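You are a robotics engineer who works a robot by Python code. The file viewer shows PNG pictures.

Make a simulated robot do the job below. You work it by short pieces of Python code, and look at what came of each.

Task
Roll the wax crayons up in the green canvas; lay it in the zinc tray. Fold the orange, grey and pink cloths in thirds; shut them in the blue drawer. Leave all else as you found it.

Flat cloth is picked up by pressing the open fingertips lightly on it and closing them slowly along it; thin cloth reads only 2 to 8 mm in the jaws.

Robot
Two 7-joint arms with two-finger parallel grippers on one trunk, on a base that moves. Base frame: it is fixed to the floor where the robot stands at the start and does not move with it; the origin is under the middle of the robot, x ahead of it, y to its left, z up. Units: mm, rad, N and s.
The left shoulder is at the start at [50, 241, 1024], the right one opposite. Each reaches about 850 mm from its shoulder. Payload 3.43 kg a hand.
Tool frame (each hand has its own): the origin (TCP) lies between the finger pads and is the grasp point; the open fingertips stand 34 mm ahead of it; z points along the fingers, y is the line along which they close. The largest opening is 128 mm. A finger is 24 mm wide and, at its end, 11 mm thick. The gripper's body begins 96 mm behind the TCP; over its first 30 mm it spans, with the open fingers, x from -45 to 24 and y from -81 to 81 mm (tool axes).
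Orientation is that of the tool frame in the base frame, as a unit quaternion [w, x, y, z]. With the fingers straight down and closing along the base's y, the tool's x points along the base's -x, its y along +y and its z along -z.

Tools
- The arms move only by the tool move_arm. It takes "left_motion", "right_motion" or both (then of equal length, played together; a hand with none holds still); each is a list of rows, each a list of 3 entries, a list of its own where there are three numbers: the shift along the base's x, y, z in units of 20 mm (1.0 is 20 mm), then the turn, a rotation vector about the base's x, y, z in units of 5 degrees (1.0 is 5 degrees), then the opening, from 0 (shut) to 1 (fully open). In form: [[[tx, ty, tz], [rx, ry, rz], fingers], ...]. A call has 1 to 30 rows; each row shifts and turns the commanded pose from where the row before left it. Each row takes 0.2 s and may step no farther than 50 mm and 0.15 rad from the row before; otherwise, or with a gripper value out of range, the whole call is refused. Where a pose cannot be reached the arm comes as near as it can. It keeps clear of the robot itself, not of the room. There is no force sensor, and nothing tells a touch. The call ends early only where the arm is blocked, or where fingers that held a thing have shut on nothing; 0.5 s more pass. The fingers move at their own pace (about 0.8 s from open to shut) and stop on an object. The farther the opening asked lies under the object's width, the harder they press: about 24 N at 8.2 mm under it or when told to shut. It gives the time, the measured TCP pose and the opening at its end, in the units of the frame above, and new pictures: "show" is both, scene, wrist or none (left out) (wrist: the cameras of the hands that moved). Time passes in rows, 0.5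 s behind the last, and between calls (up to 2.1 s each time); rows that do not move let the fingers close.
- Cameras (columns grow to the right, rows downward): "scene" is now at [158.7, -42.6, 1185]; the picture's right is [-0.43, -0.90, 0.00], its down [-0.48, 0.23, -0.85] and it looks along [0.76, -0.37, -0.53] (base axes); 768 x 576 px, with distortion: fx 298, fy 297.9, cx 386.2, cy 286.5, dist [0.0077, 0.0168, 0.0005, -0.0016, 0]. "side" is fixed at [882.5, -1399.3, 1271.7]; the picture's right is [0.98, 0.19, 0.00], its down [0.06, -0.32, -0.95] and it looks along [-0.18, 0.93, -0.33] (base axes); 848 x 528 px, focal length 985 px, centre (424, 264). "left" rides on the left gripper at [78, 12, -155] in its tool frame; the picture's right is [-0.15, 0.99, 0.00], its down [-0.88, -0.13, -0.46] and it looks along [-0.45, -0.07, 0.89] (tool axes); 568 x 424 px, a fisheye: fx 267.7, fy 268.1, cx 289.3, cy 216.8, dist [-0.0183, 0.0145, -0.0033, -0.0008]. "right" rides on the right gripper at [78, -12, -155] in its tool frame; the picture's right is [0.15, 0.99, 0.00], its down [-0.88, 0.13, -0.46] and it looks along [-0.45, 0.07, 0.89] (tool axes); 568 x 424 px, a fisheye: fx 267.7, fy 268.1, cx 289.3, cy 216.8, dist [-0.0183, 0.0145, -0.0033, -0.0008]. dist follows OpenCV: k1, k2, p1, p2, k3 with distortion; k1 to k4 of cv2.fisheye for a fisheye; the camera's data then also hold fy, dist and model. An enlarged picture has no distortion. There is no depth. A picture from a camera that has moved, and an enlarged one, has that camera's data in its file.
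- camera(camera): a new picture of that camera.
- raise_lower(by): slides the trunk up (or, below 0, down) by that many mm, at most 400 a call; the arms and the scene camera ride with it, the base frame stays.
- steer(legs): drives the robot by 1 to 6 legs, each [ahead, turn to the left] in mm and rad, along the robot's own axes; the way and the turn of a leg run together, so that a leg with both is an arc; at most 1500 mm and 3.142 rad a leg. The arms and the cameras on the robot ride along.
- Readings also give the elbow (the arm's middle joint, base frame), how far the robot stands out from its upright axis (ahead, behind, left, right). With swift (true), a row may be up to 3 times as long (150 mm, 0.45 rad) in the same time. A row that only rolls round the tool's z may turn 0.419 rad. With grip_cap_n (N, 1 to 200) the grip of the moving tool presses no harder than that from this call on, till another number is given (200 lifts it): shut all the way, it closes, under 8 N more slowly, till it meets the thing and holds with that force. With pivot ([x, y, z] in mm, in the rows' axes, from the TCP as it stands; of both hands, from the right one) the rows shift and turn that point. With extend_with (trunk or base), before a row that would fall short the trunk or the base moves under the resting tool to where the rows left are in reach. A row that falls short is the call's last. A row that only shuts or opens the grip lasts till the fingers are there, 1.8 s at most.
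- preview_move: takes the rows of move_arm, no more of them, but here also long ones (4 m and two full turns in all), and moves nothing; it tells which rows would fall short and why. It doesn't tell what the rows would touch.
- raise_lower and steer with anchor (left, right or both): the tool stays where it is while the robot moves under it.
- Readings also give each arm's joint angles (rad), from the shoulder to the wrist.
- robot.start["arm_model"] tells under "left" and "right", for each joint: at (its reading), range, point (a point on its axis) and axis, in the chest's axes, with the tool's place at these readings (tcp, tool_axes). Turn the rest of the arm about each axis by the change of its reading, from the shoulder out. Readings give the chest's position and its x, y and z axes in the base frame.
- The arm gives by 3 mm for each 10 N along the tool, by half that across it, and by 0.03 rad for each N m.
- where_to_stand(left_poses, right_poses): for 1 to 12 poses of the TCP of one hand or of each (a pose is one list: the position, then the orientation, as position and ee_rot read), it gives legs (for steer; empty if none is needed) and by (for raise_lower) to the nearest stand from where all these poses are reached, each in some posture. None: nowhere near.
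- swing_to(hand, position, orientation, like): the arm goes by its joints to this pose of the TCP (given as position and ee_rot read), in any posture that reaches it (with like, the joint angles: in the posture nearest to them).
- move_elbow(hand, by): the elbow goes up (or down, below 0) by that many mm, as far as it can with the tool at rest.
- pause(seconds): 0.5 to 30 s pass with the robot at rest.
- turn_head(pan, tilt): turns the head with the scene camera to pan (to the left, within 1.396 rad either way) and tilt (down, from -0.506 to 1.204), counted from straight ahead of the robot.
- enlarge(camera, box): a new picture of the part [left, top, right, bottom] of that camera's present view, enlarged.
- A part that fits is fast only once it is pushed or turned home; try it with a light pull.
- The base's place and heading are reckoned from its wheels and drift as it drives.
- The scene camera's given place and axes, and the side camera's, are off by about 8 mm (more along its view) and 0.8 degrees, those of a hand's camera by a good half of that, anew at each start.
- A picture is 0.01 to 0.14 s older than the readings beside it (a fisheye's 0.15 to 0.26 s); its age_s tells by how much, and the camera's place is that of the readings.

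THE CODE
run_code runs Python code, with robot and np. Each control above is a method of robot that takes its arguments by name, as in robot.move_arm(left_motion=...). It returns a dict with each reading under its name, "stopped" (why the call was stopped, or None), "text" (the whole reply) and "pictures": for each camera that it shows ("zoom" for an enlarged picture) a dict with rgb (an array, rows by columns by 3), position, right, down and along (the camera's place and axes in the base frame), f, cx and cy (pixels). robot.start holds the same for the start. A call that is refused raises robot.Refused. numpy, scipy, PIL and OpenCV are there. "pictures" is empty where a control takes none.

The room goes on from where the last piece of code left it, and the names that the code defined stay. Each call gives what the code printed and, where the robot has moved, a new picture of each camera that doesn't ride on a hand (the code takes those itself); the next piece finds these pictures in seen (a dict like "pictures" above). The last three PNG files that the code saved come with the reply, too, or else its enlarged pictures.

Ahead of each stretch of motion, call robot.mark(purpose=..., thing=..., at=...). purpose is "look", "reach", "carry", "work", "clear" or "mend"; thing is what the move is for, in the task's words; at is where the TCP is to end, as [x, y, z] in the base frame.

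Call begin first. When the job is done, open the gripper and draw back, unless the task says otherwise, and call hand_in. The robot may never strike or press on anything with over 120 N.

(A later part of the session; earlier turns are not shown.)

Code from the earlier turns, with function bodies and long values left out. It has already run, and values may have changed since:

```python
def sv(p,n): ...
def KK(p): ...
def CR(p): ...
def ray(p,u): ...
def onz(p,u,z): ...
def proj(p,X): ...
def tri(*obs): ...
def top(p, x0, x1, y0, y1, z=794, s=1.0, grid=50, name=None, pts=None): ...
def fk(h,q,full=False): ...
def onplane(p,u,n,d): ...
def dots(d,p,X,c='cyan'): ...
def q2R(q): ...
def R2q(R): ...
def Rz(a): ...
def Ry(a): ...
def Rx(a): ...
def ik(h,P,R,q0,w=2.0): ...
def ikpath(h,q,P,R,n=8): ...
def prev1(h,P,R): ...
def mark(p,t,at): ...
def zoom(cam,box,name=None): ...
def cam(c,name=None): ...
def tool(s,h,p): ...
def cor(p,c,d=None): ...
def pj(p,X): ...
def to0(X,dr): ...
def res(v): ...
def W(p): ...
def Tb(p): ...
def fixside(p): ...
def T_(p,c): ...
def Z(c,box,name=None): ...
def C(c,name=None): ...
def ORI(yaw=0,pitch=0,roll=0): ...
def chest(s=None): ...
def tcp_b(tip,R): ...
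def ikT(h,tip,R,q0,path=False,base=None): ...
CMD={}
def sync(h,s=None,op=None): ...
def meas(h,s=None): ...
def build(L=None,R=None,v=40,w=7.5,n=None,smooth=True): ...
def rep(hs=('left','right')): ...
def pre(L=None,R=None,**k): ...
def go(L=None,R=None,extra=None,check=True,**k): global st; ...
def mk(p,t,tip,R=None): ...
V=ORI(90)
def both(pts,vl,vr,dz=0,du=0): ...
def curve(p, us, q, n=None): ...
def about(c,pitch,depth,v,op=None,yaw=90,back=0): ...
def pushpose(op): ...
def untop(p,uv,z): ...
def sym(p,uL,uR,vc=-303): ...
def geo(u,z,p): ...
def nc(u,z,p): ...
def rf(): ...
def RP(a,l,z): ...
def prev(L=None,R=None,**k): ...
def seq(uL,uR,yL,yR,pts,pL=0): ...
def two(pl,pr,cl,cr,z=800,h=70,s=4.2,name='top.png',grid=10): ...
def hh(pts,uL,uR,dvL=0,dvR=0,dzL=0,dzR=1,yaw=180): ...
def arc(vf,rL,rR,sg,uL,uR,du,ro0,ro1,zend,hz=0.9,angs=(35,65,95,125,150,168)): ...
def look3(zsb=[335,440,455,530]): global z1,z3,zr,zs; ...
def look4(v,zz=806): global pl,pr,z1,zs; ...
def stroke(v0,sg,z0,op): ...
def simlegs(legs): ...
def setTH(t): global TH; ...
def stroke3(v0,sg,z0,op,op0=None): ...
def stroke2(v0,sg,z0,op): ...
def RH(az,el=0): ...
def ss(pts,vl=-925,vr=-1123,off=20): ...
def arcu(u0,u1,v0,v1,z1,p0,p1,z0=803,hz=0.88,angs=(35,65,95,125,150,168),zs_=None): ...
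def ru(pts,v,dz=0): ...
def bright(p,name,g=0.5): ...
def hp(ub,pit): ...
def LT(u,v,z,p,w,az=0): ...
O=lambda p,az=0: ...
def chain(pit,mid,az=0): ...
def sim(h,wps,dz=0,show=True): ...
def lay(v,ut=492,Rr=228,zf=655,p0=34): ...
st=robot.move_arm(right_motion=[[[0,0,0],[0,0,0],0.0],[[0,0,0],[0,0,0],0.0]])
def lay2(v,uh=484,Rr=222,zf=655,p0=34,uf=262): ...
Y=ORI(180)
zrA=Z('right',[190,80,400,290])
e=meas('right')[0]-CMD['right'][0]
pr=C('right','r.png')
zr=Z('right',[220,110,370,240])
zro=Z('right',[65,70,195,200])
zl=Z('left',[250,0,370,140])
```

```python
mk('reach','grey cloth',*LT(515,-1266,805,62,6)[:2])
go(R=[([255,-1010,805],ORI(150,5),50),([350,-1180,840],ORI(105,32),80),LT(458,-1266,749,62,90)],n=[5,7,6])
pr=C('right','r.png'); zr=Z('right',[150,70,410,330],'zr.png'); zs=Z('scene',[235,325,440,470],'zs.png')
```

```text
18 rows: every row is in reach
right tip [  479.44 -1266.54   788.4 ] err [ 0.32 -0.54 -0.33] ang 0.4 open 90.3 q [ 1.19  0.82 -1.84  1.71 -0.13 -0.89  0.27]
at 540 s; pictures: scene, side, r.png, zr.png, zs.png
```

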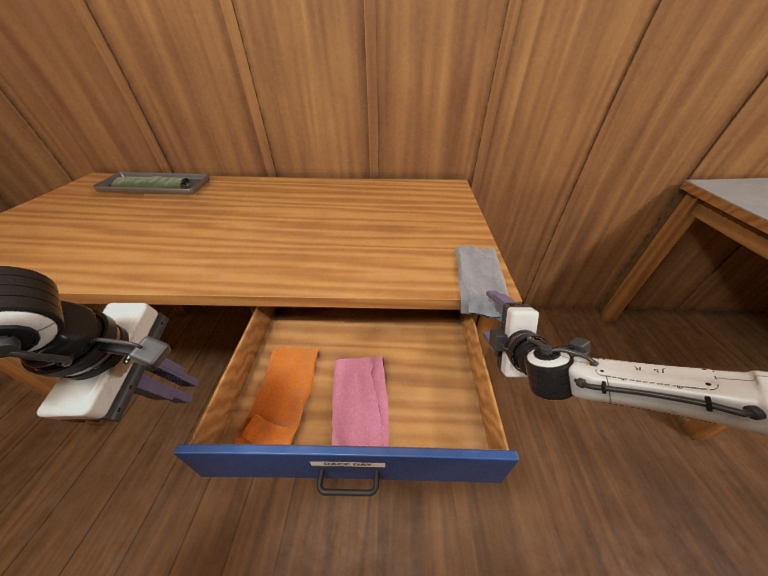

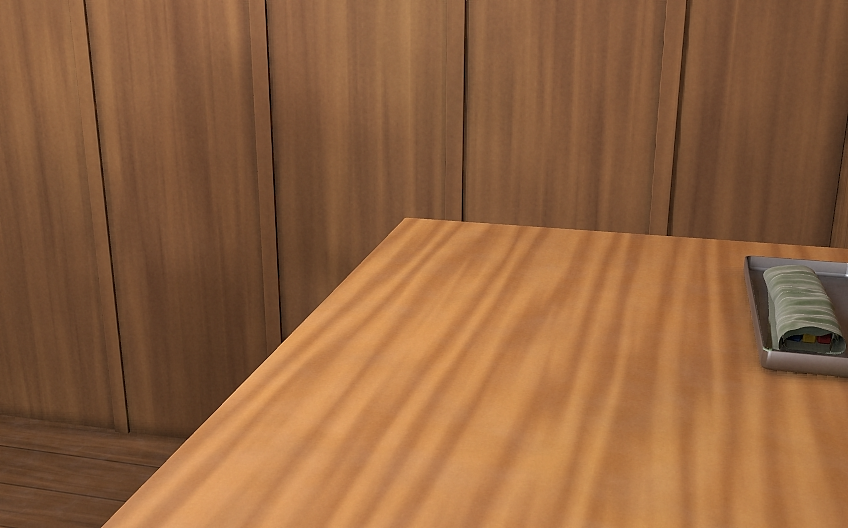

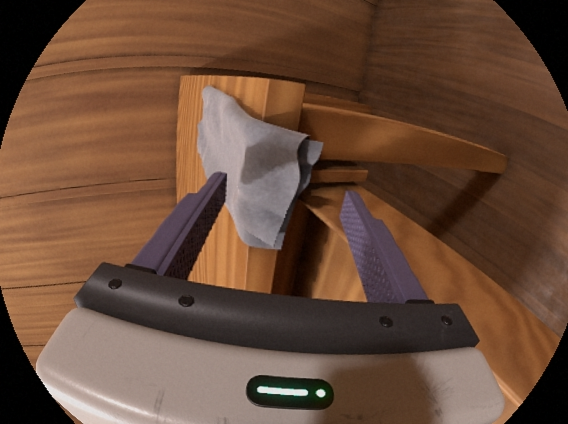

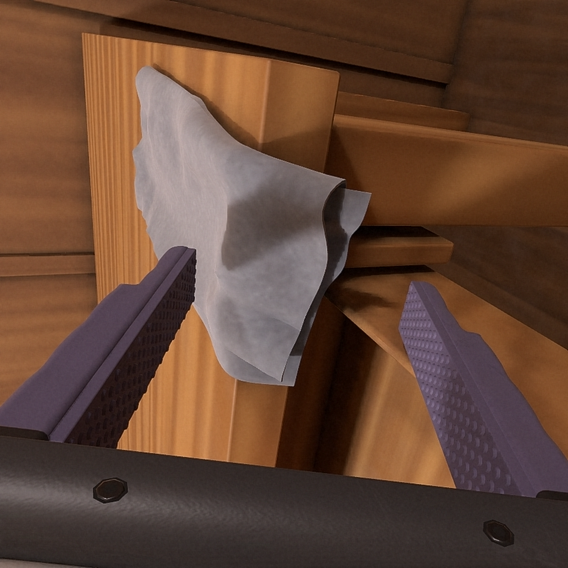

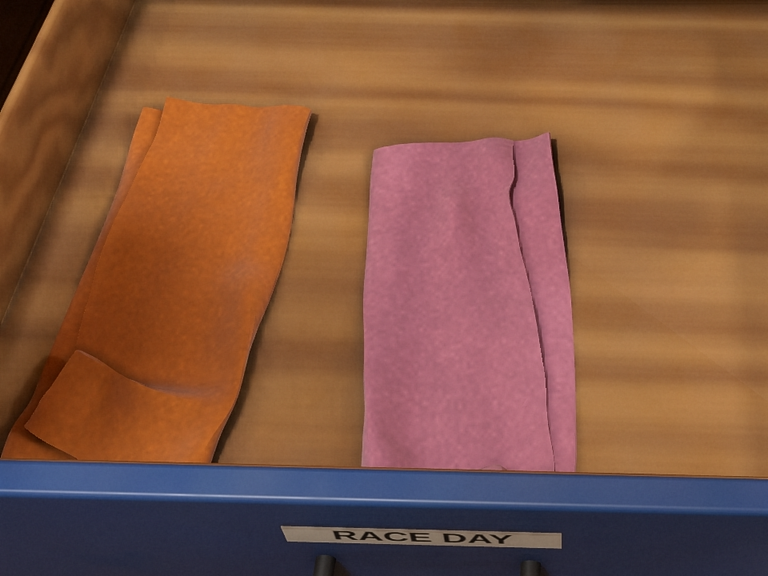

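```python
print('edge top',onz(zr,[(270,62),(263,140),(230,460)],798).round(1).tolist())
for v in (-1245,-1255,-1265): print(v,'runner',onplane(zr,[(453,245),(447,262),(440,236),(350,250)],[0,1,0],v).round(0).tolist())
for v in (-1245,-1260,-1275): print(v,'cloth end',onplane(zr,[(345,265),(327,262)],[0,1,0],v).round(0).tolist())
zg=Z('scene',[440,260,530,350],'zg.png'); zr2=Z('right',[260,120,380,240],'zr2.png')
```

```text
edge top [[518.0, -1350.6, 798.0], [517.3, -1321.2, 798.0], [519.6, -1136.7, 798.0]]
-1245 runner [[592.0, -1245.0, 587.0], [556.0, -1245.0, 627.0], [615.0, -1245.0, 581.0], [586.0, -1245.0, 694.0]]
-1255 runner [[565.0, -1255.0, 617.0], [533.0, -1255.0, 652.0], [585.0, -1255.0, 611.0], [559.0, -1255.0, 712.0]]
-1265 runner [[538.0, -1265.0, 646.0], [509.0, -1265.0, 678.0], [556.0, -1265.0, 641.0], [533.0, -1265.0, 731.0]]
-1245 cloth end [[559.0, -1245.0, 714.0], [565.0, -1245.0, 725.0]]
-1260 cloth end [[523.0, -1260.0, 740.0], [528.0, -1260.0, 748.0]]
-1275 cloth end [[487.0, -1275.0, 765.0], [492.0, -1275.0, 772.0]]
at 540 s; pictures: zg.png, zr2.png
```

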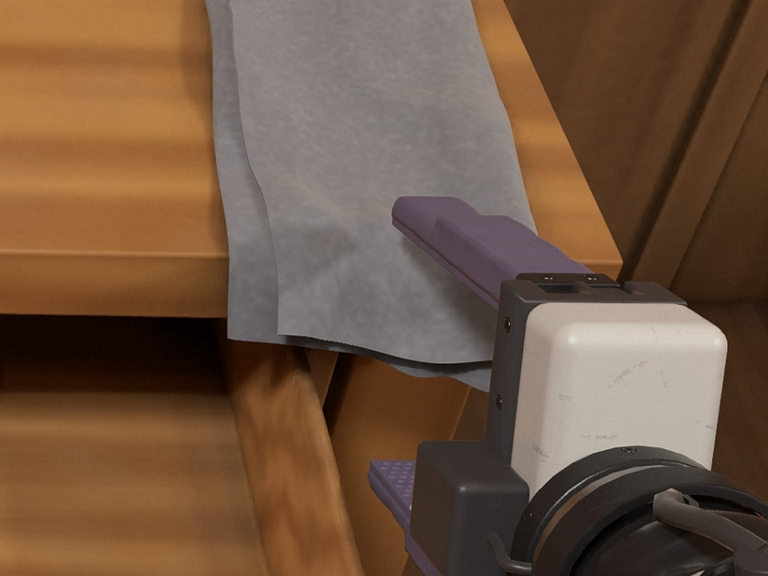

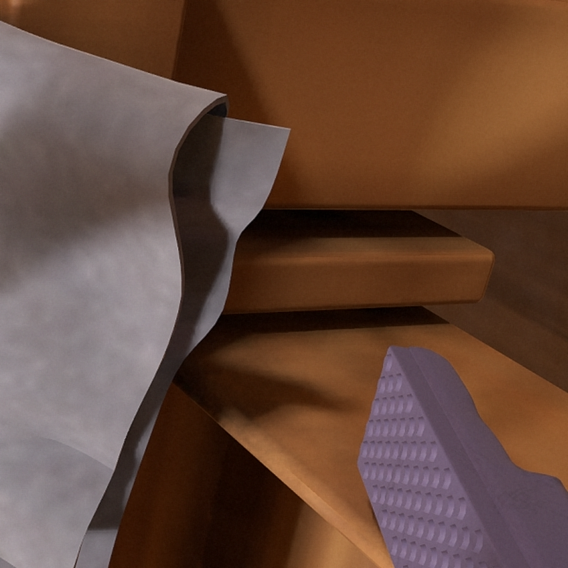

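```python
go(R=[LT(503,-1266,750,62,90),LT(504,-1266,767,62,80),LT(497,-1265,787,62,62),LT(497,-1264,799,62,46)],n=[3,2,2,2])
zr=Z('right',[170,80,400,310],'zr.png'); zg=Z('scene',[440,250,530,340],'zg.png')
```

```text
9 rows: every row is in reach
right tip [  508.37 -1264.86   818.84] err [ 0.57 -0.86 -0.47] ang 0.4 open 46.4 q [ 1.27  0.8  -1.84  1.67 -0.01 -0.85  0.2 ]
at 543 s; pictures: scene, side, zr.png, zg.png
```

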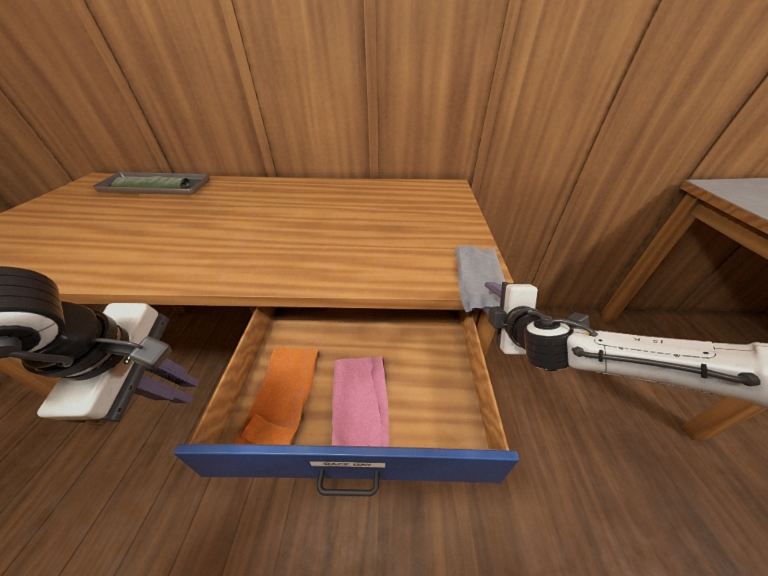

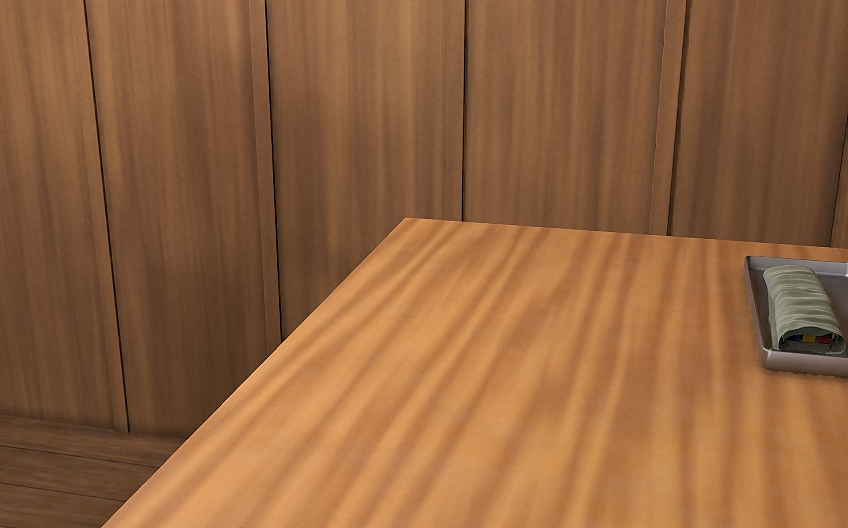

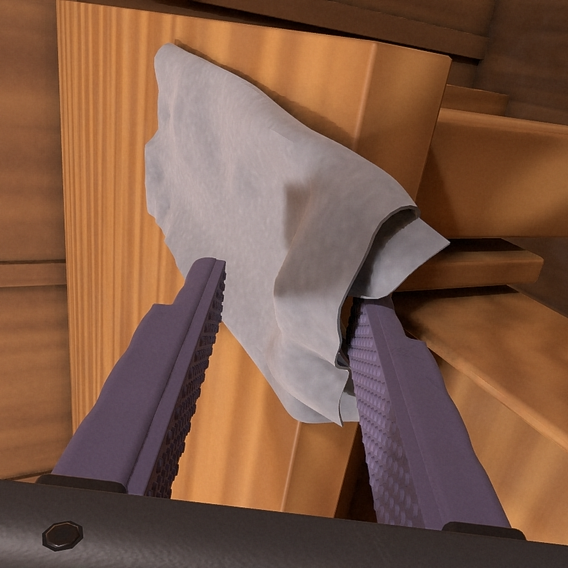

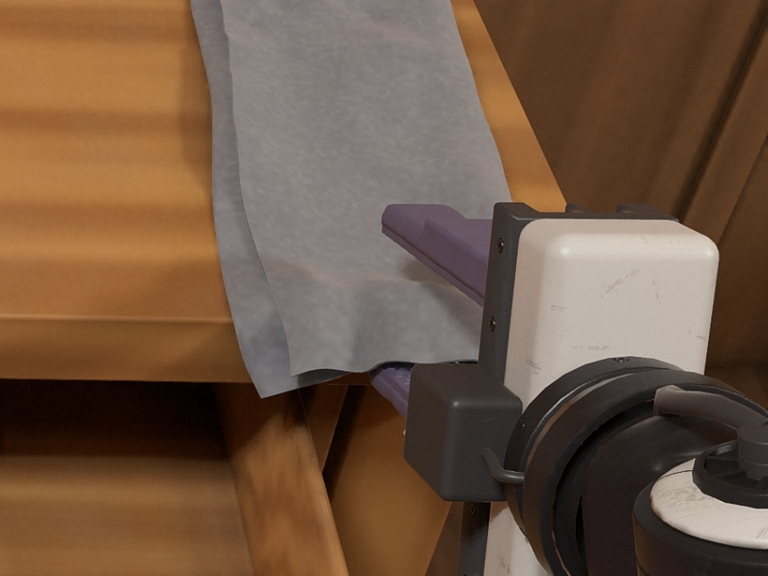

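```python
def curve(pa,A,pb,B):
    B=np.array(B,float); Bs=np.concatenate([np.linspace(B[i],B[i+1],20) for i in range(len(B)-1)])
    for a in A:
        r=[tri((pa,[a]),(pb,[b])) for b in Bs]; i=int(np.argmin([x[1][0] for x in r])); print(a,r[i][0].round(1),r[i][1].round(1),Bs[i].round(0))
print('top edge'); curve(zg,[(292,375),(330,371),(365,370),(390,362),(440,363),(475,360)],zr,[(341,425),(337,400),(348,372),(336,362),(339,330),(345,295),(362,260),(380,225),(412,207)])
print('ridge'); curve(zg,[(300,283),(400,282),(440,283)],zr,[(283,335),(274,290),(290,250),(305,205)])
print('edge L low',*tri((zg,[(261,399)]),(zr,[(358,421)])))
zr2=Z('right',[270,130,370,260],'zr2.png'); zg2=Z('scene',[465,285,505,320],'zg2.png')
```

```text
top edge
(292, 375) [  485.6 -1220.9   799. ] [2.5 2.5] [341. 425.]
(330, 371) [  475.9 -1230.7   809. ] [0.9 0.9] [341. 425.]
(365, 370) [  467.3 -1239.5   817.3] [0. 0.] [341. 424.]
(390, 362) [  555.3 -1288.2   732.9] [0. 0.] [412. 207.]
(440, 363) [  525.4 -1294.2   762.8] [0. 0.] [404. 212.]
(475, 360) [  459.7 -1273.1   830.7] [0. 0.] [337. 350.]
ridge
(300, 283) [  534.9 -1234.1   801. ] [3.5 3.5] [283. 335.]
(400, 282) [  506.4 -1259.7   824. ] [0. 0.] [280. 318.]
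(440, 283) [  499.  -1271.    830.7] [0.1 0.1] [276. 299.]
edge L low [  492.13 -1213.9    782.46] [4.79 4.79]
at 543 s; pictures: zr2.png, zg2.png
```

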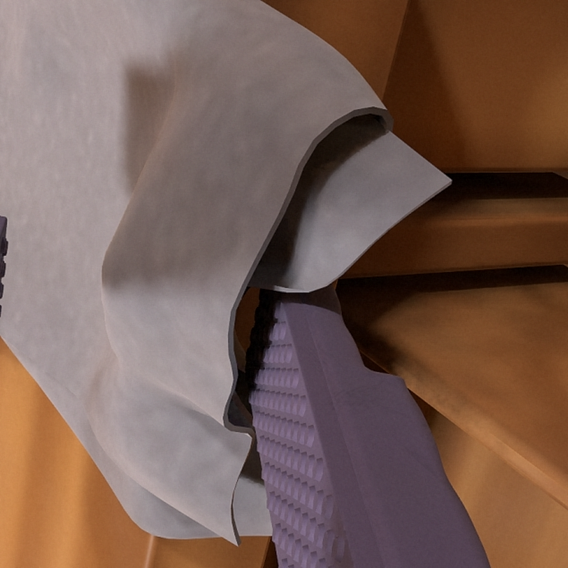

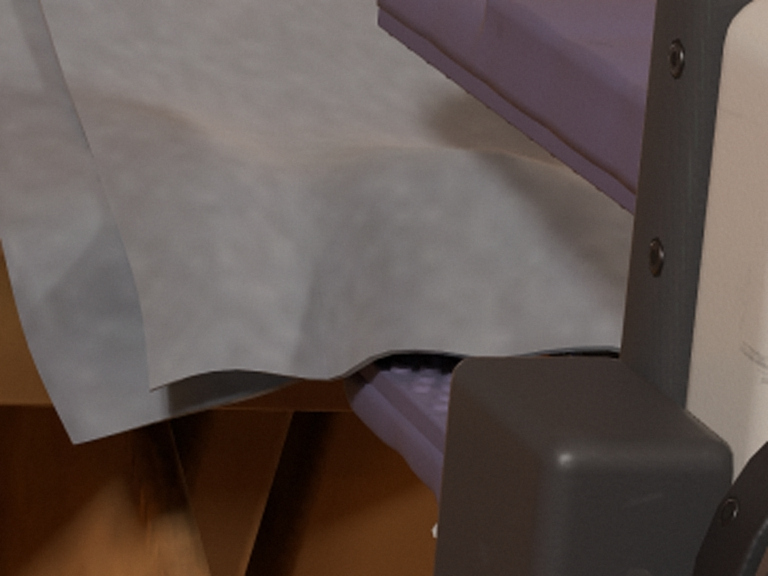

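```python
go(R=[LT(493,-1264,822,70,46)],n=[3])
zr2=Z('right',[220,110,370,260],'zr2.png'); zg=Z('scene',[440,250,530,340],'zg.png')
```

```text
3 rows: every row is in reach
right tip [  500.6  -1263.96   843.21] err [-0.26  0.04 -0.4 ] ang 0.5 open 46.4 q [ 1.21  0.84 -1.81  1.74 -0.23 -0.93  0.3 ]
at 544 s; pictures: scene, side, zr2.png, zg.png
```

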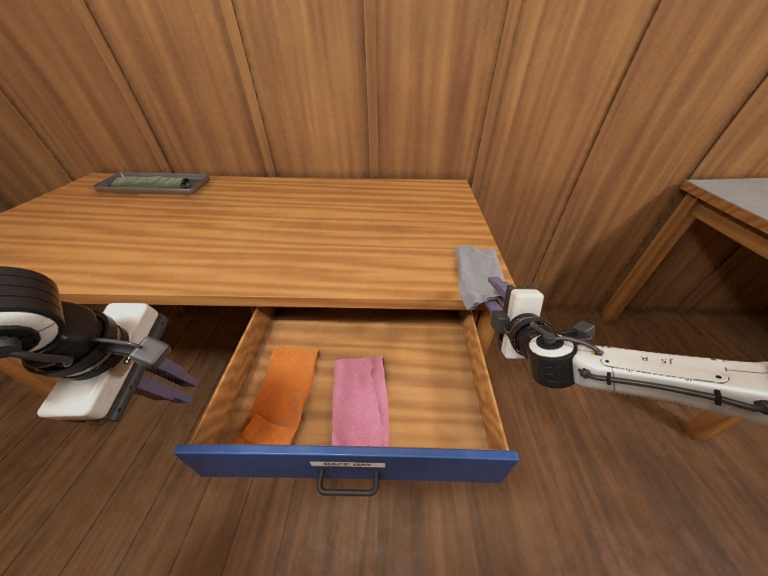

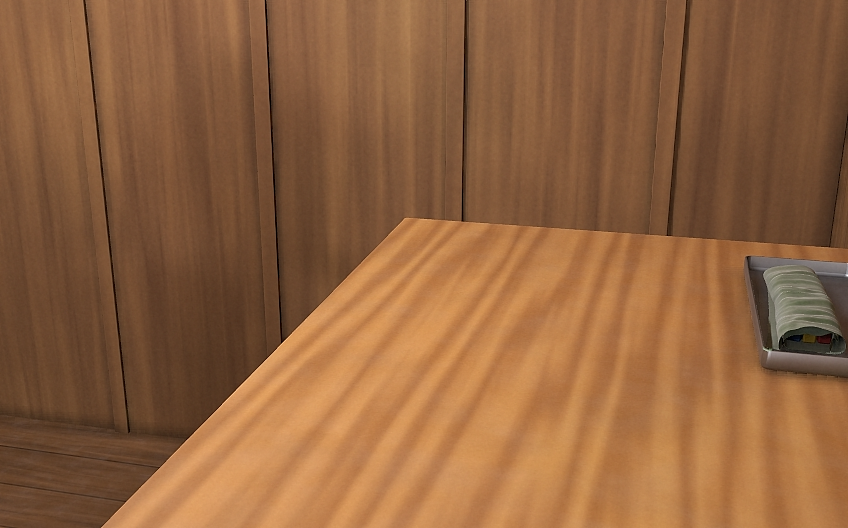

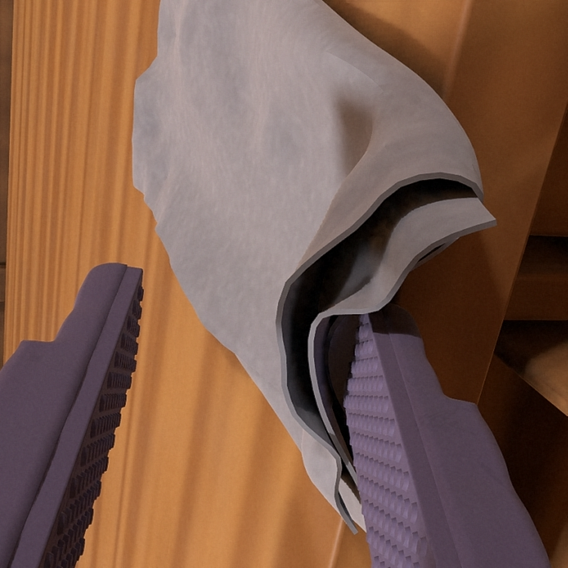

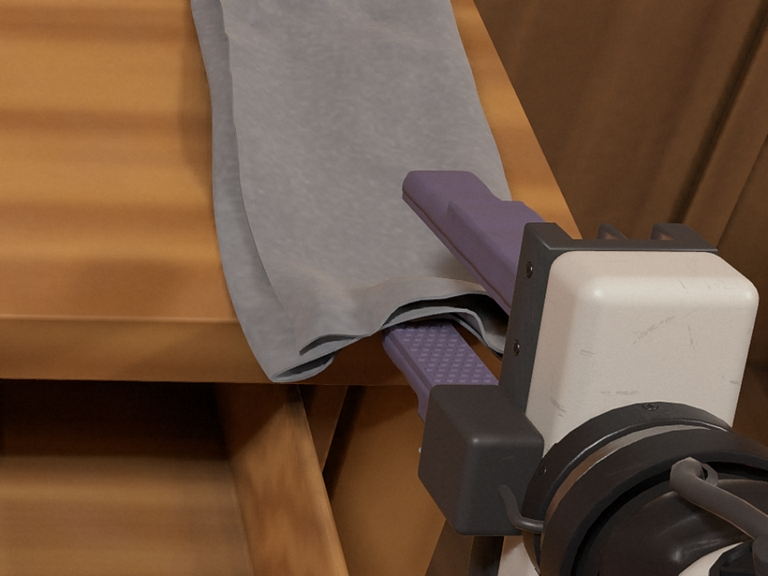

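```python
go(R=[LT(514,-1264,812,70,40)],n=[3])
zr2=Z('right',[220,110,370,260],'zr2.png'); zg=Z('scene',[440,250,530,340],'zg.png')
```

```text
3 rows: every row is in reach
right tip [  520.37 -1264.42   830.47] err [-0.47 -0.42 -0.32] ang 0.4 open 42.3 q [ 1.19  0.78 -1.79  1.63 -0.26 -0.87  0.33]
at 545 s; pictures: scene, side, zr2.png, zg.png
```

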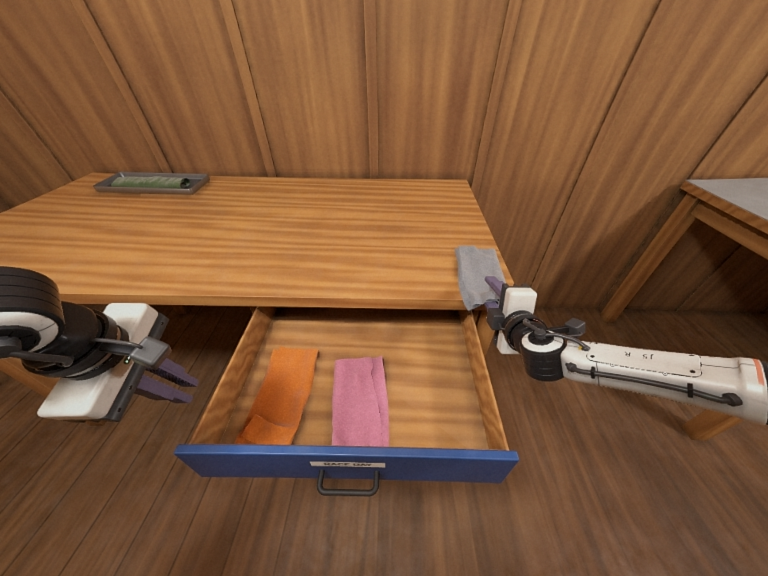

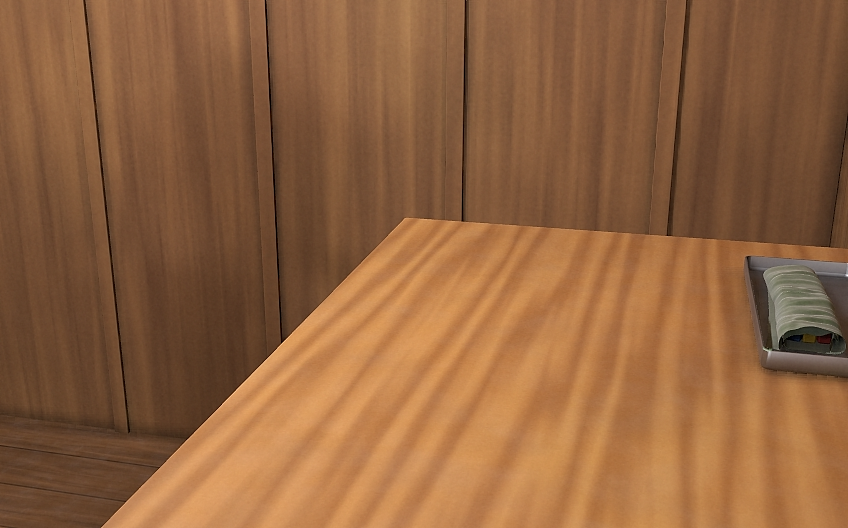

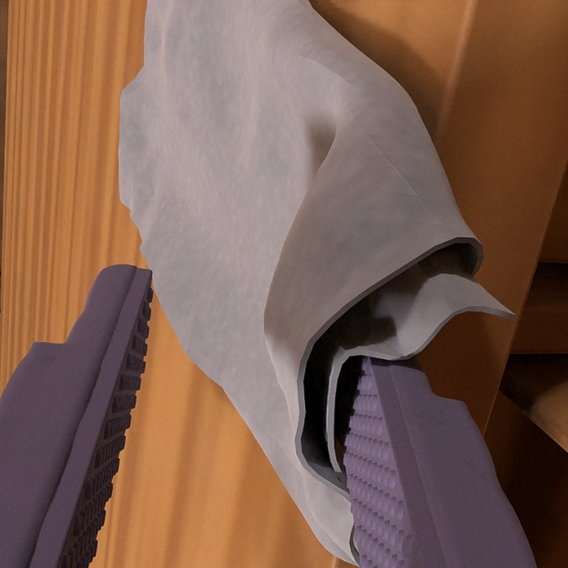

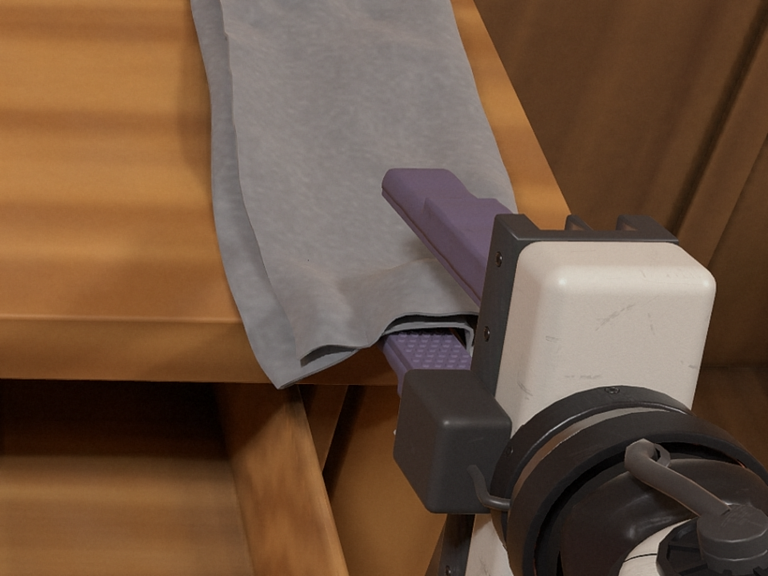

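```python
go(R=[([517,-1264,823],O(70),18),(None,None,0),(None,None,0)],n=[2,1,1])
zr2=Z('right',[220,110,370,260],'zr2.png')
if 1.5<st['right_opening']<14:
    mk('carry','grey cloth',[270,-1140,672],O(22))
    go(R=[([504,-1264,890],O(57),0),([490,-1260,980],O(44),0),([478,-1230,1032],O(36),0),([476,-1140,990],O(34),0)],n=[4,4,3,5])
pr=C('right','r.png'); zs=Z('scene',[370,180,570,400],'zs.png')
```

```text
4 rows: every row is in reach
right tip [  517.24 -1264.06   822.76] err [ 0.24 -0.06 -0.24] ang 0.5 open 3.1 q [ 1.17  0.78 -1.79  1.62 -0.28 -0.88  0.34]
16 rows: every row is in reach
right tip [  476.85 -1140.56   990.17] err [ 0.85 -0.56  0.17] ang 0.5 open 3.1 q [ 1.83  0.48 -1.74  1.55  1.25 -1.25 -0.41]
at 550 s; pictures: scene, side, zr2.png, r.png, zs.png
```

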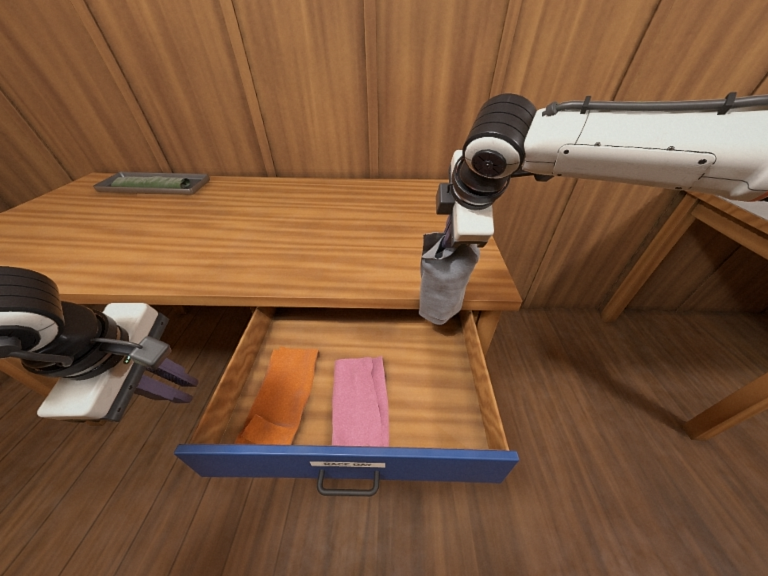

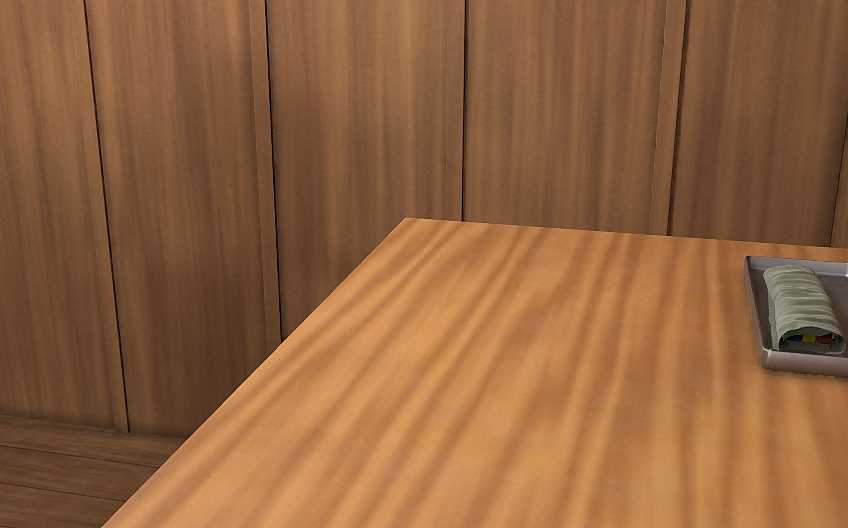

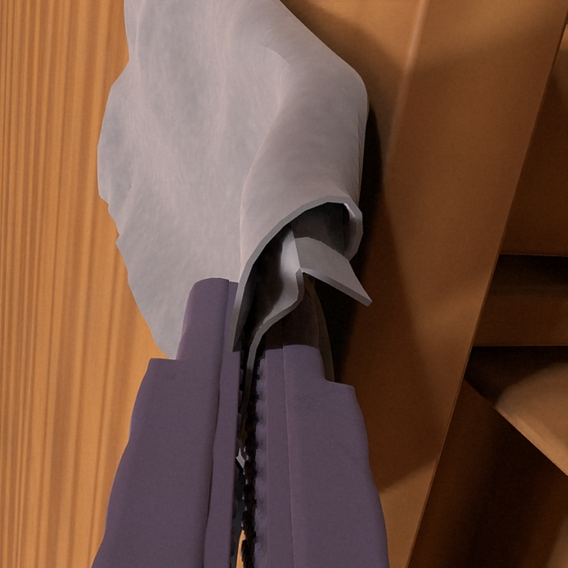

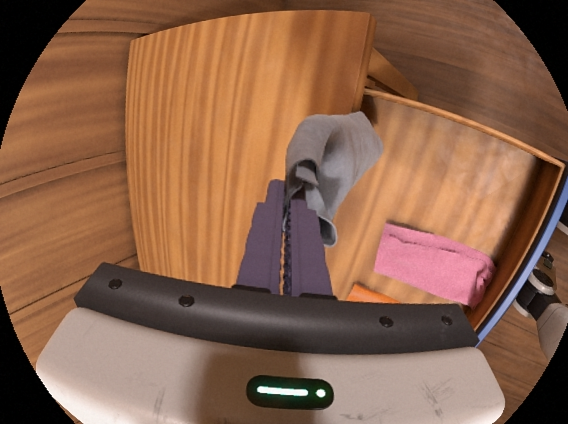

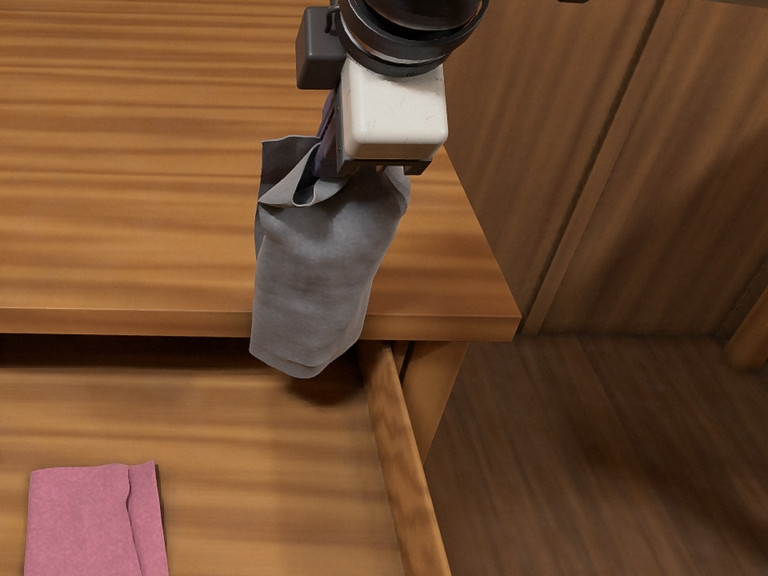

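```python
print('tail',onz(zs,[(250,350),(305,378),(360,340)],762).round(0).tolist(), onz(pr,[(383,150),(360,112)],762).round(0).tolist())
print('pink right',onz(zs,[(155,461),(168,570)],660).round(0).tolist())
zr=Z('right',[260,90,400,260],'zr.png')
pl=C('left'); print('front wall top inner',onz(pl,[(346,100),(353,160)],745).round(0).tolist())
```

```text
tail [[498.0, -1102.0, 762.0], [464.0, -1150.0, 762.0], [513.0, -1208.0, 762.0]] [[467.0, -1159.0, 762.0], [515.0, -1205.0, 762.0]]
pink right [[443.0, -1013.0, 660.0], [330.0, -1027.0, 660.0]]
front wall top inner [[199.0, -757.0, 745.0], [197.0, -693.0, 745.0]]
at 551 s; pictures: zr.png
```

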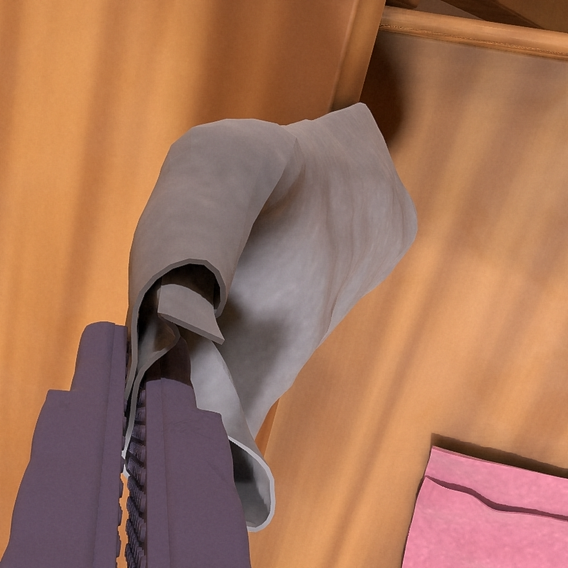

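```python
w=lay2(-1126,uh=484,Rr=222); w[-1]=([266,-1126,672],O(20),0)
go(R=w,n=[2,2,2,2,2,2,2,3])
pr=C('right','r.png'); zs=Z('scene',[320,325,525,470],'zs.png'); zr=Z('right',[120,70,400,290],'zr.png')
```

```text
17 rows: every row is in reach
right tip [  266.91 -1125.88   672.52] err [0.91 0.12 0.52] ang 0.4 open 3.1 q [ 1.33  0.45 -2.07  1.87  0.74 -1.11  0.2 ]
at 555 s; pictures: scene, side, r.png, zs.png, zr.png
```

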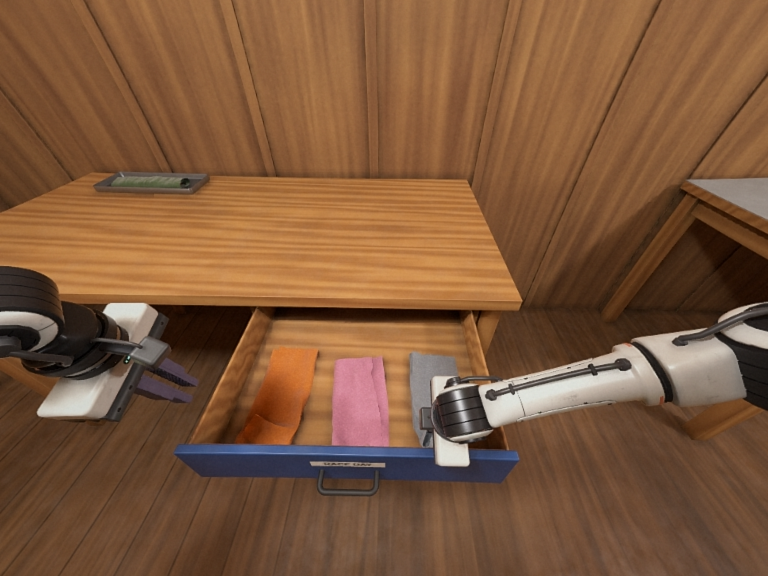

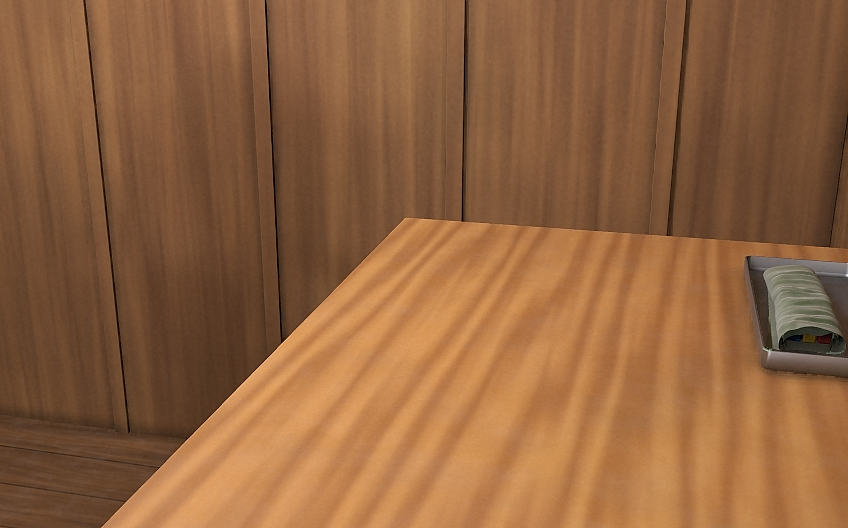

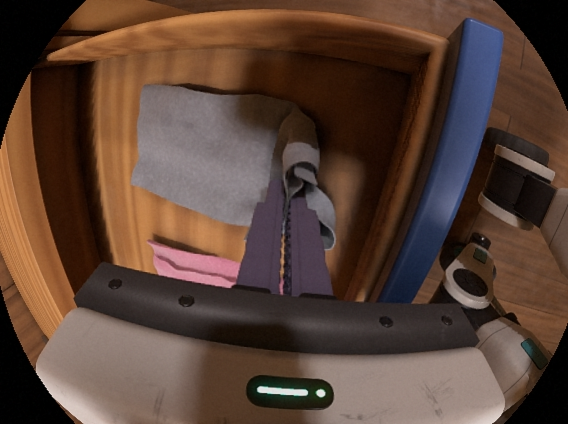

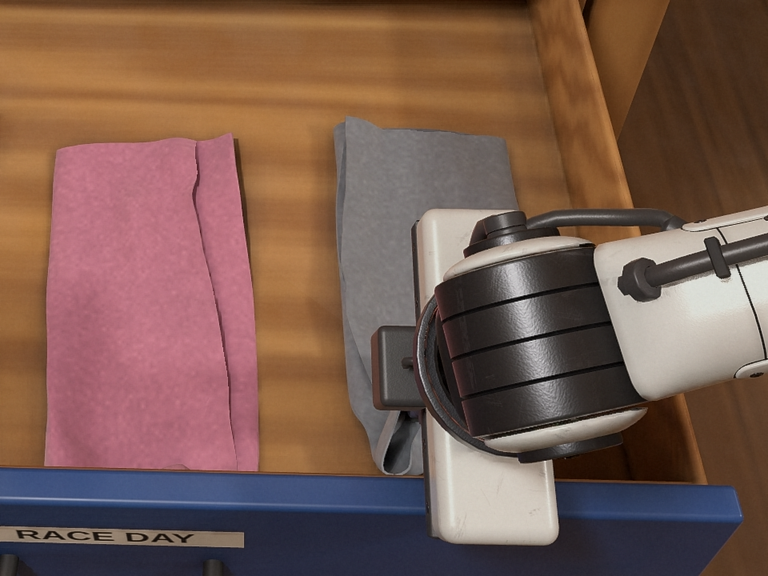

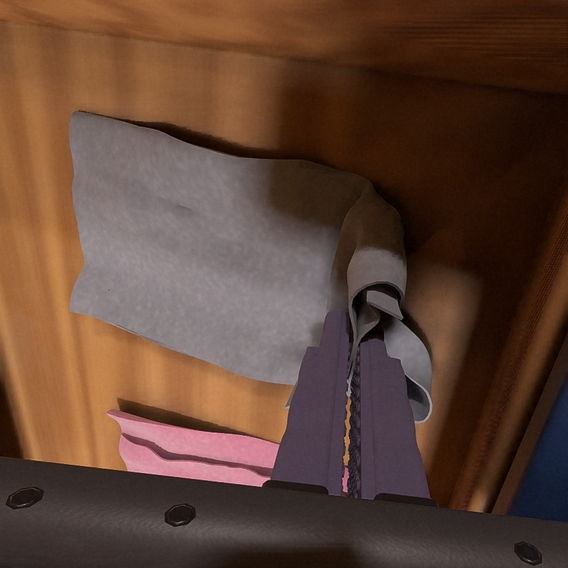

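```python
mk('clear','grey cloth',[245,-1126,790],O(5))
go(R=[([264,-1126,672],O(19),17),([252,-1126,672],O(10),19),([239,-1126,672],O(0),19),([237,-1126,700],O(0),19),([245,-1126,790],O(5),24)],n=[2,2,2,2,3])
pr=C('right','r.png'); zr=Z('right',[180,70,420,290]); bright(zr,'zr.png',0.7)
```

```text
11 rows: every row is in reach
right tip [  245.47 -1126.42   790.04] err [ 0.47 -0.42  0.04] ang 0.5 open 22.8 q [ 1.58  0.53 -1.89  1.94  1.37 -1.25 -0.12]
at 557 s; pictures: scene, side, r.png, zr.png
```

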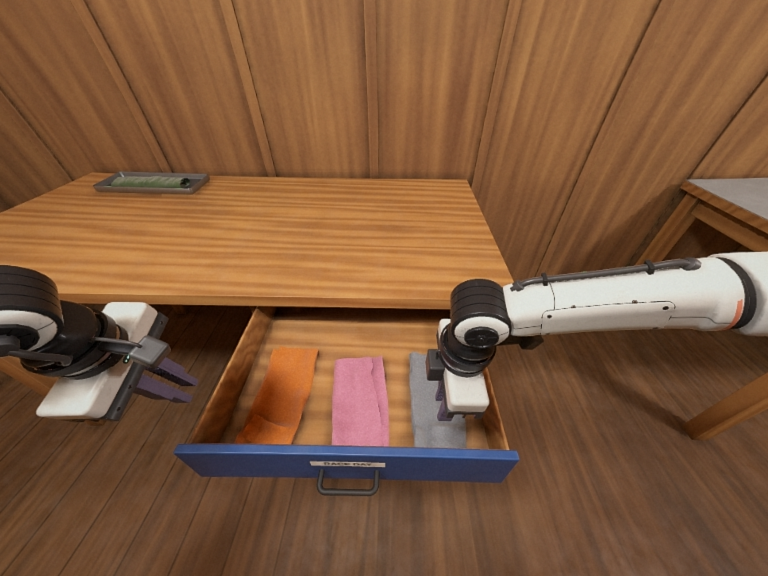

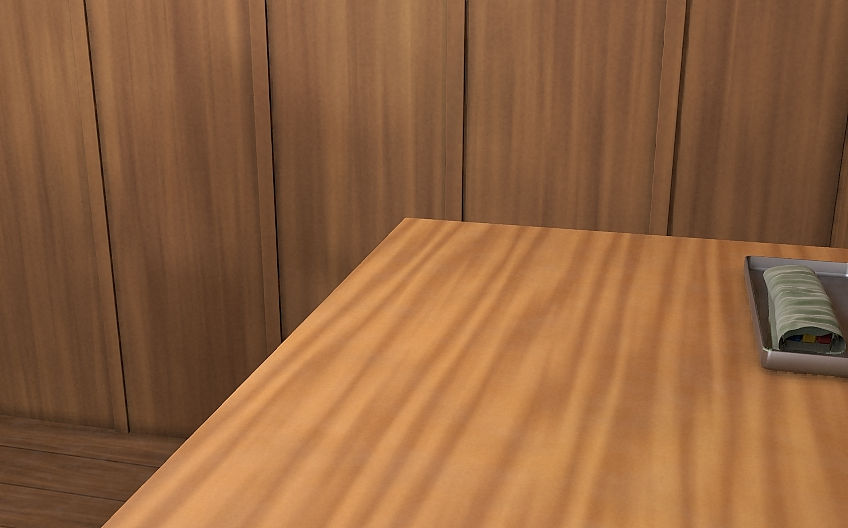

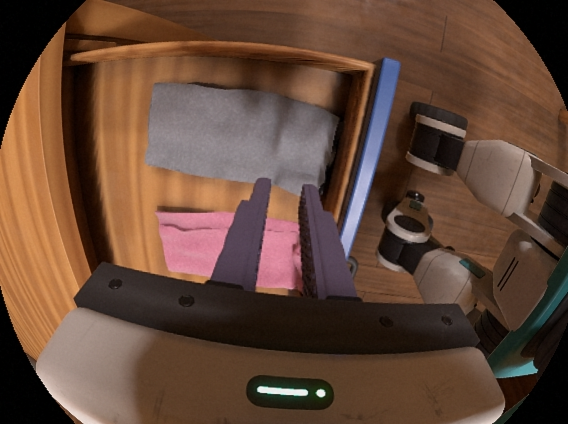

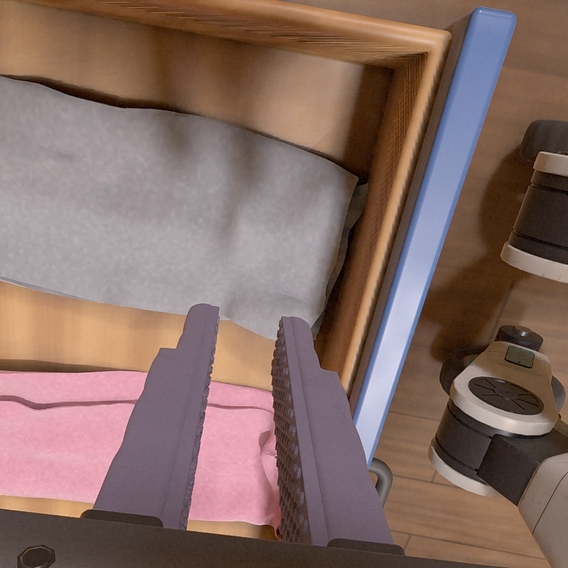

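```python
zs=Z('scene',[230,395,310,455],'zs.png'); zl=Z('left',[265,35,365,145],'zl.png')
zr=Z('right',[130,60,380,310]); top(zr,180,490,-1240,-860,z=660,s=2.2,grid=20,name='top.png');
```

```text
at 557 s; pictures: zs.png, zl.png, top.png
```

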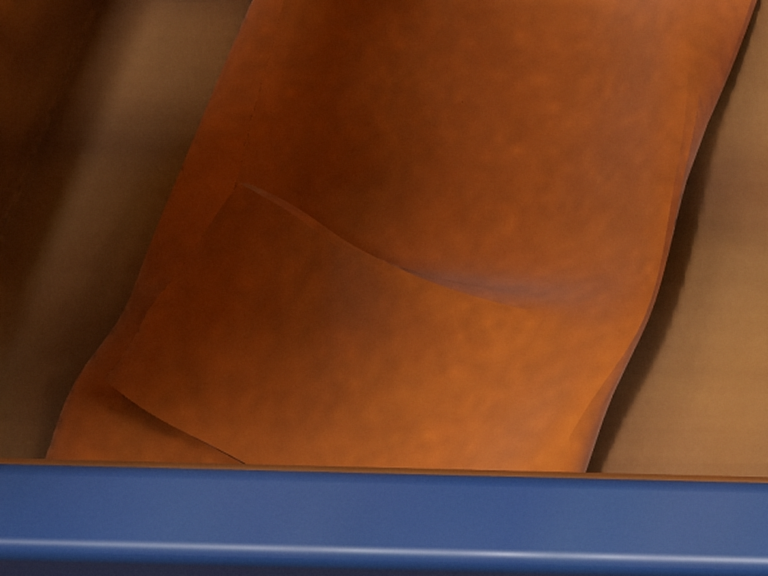

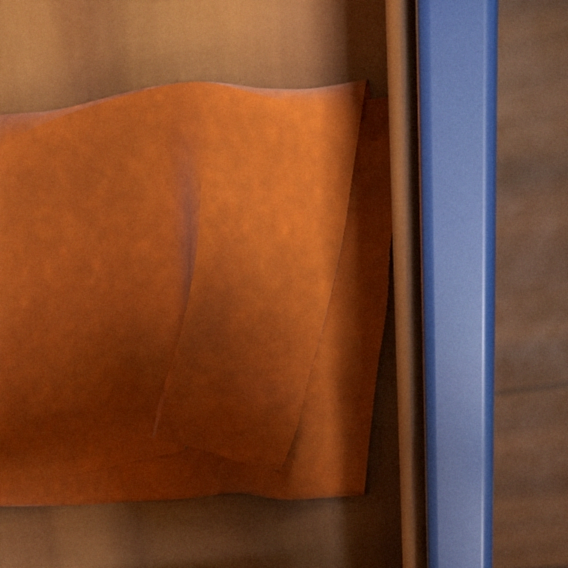

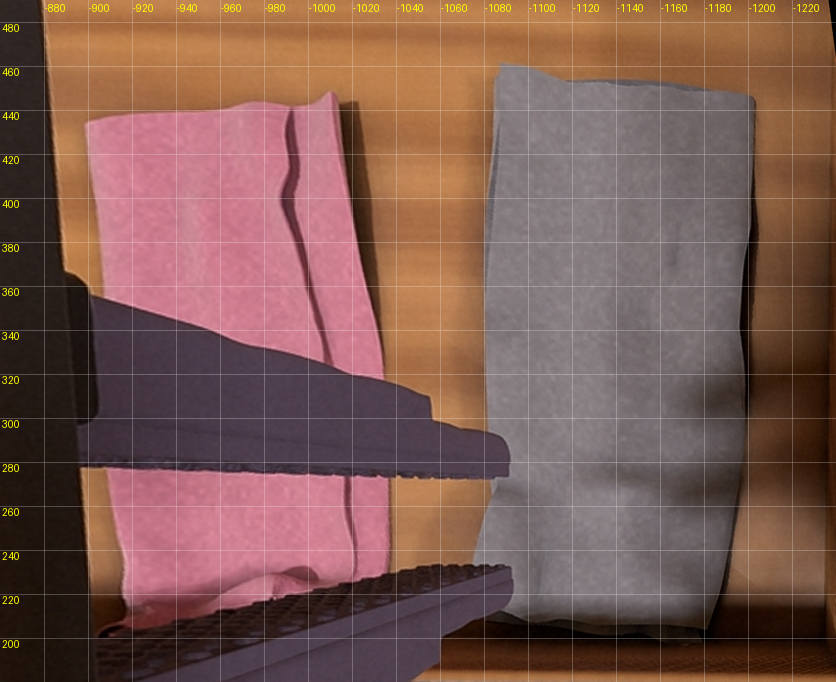

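```python
print('peak',*tri((zs,[(238,182)]),(zl,[(154,437)]))); print('corner',*tri((zs,[(112,385)]),(zl,[(283,472)])))
print('ridge mid',*tri((zs,[(410,272)]),(zl,[(189,285)])))
print('low near corner',onz(zl,[(365,495)],657),'flap near right',onz(zl,[(366,80)],665))
```

```text
peak [ 285.67 -741.74  665.68] [0.06 0.06]
corner [ 244.85 -724.39  654.79] [0.97 0.97]
ridge mid [ 267.62 -785.31  662.81] [0.05 0.05]
low near corner [ 216.12 -713.5   657.  ] flap near right [ 208.94 -827.93  665.  ]
at 557 s; pictures: none, as the robot has not moved
```

```python
mk('mend','orange cloth',[240,-748,658],V)
plA=zl
go(L=[([295,-742,740],O(3),4),([310,-748,672],V,0)],n=[4,3])
pl=C('left','l.png'); zl=Z('left',[240,110,400,270],'zl.png'); zs=Z('scene',[230,375,330,450],'zs.png')
```

```text
7 rows: every row is in reach
left tip [ 310.71 -745.75  671.8 ] err [ 0.71  2.25 -0.2 ] ang 0.4 open 0.0 q [ 1.24  0.79 -1.77  1.46 -1.78  1.13 -0.82]
at 559 s; pictures: scene, side, l.png, zl.png, zs.png
```

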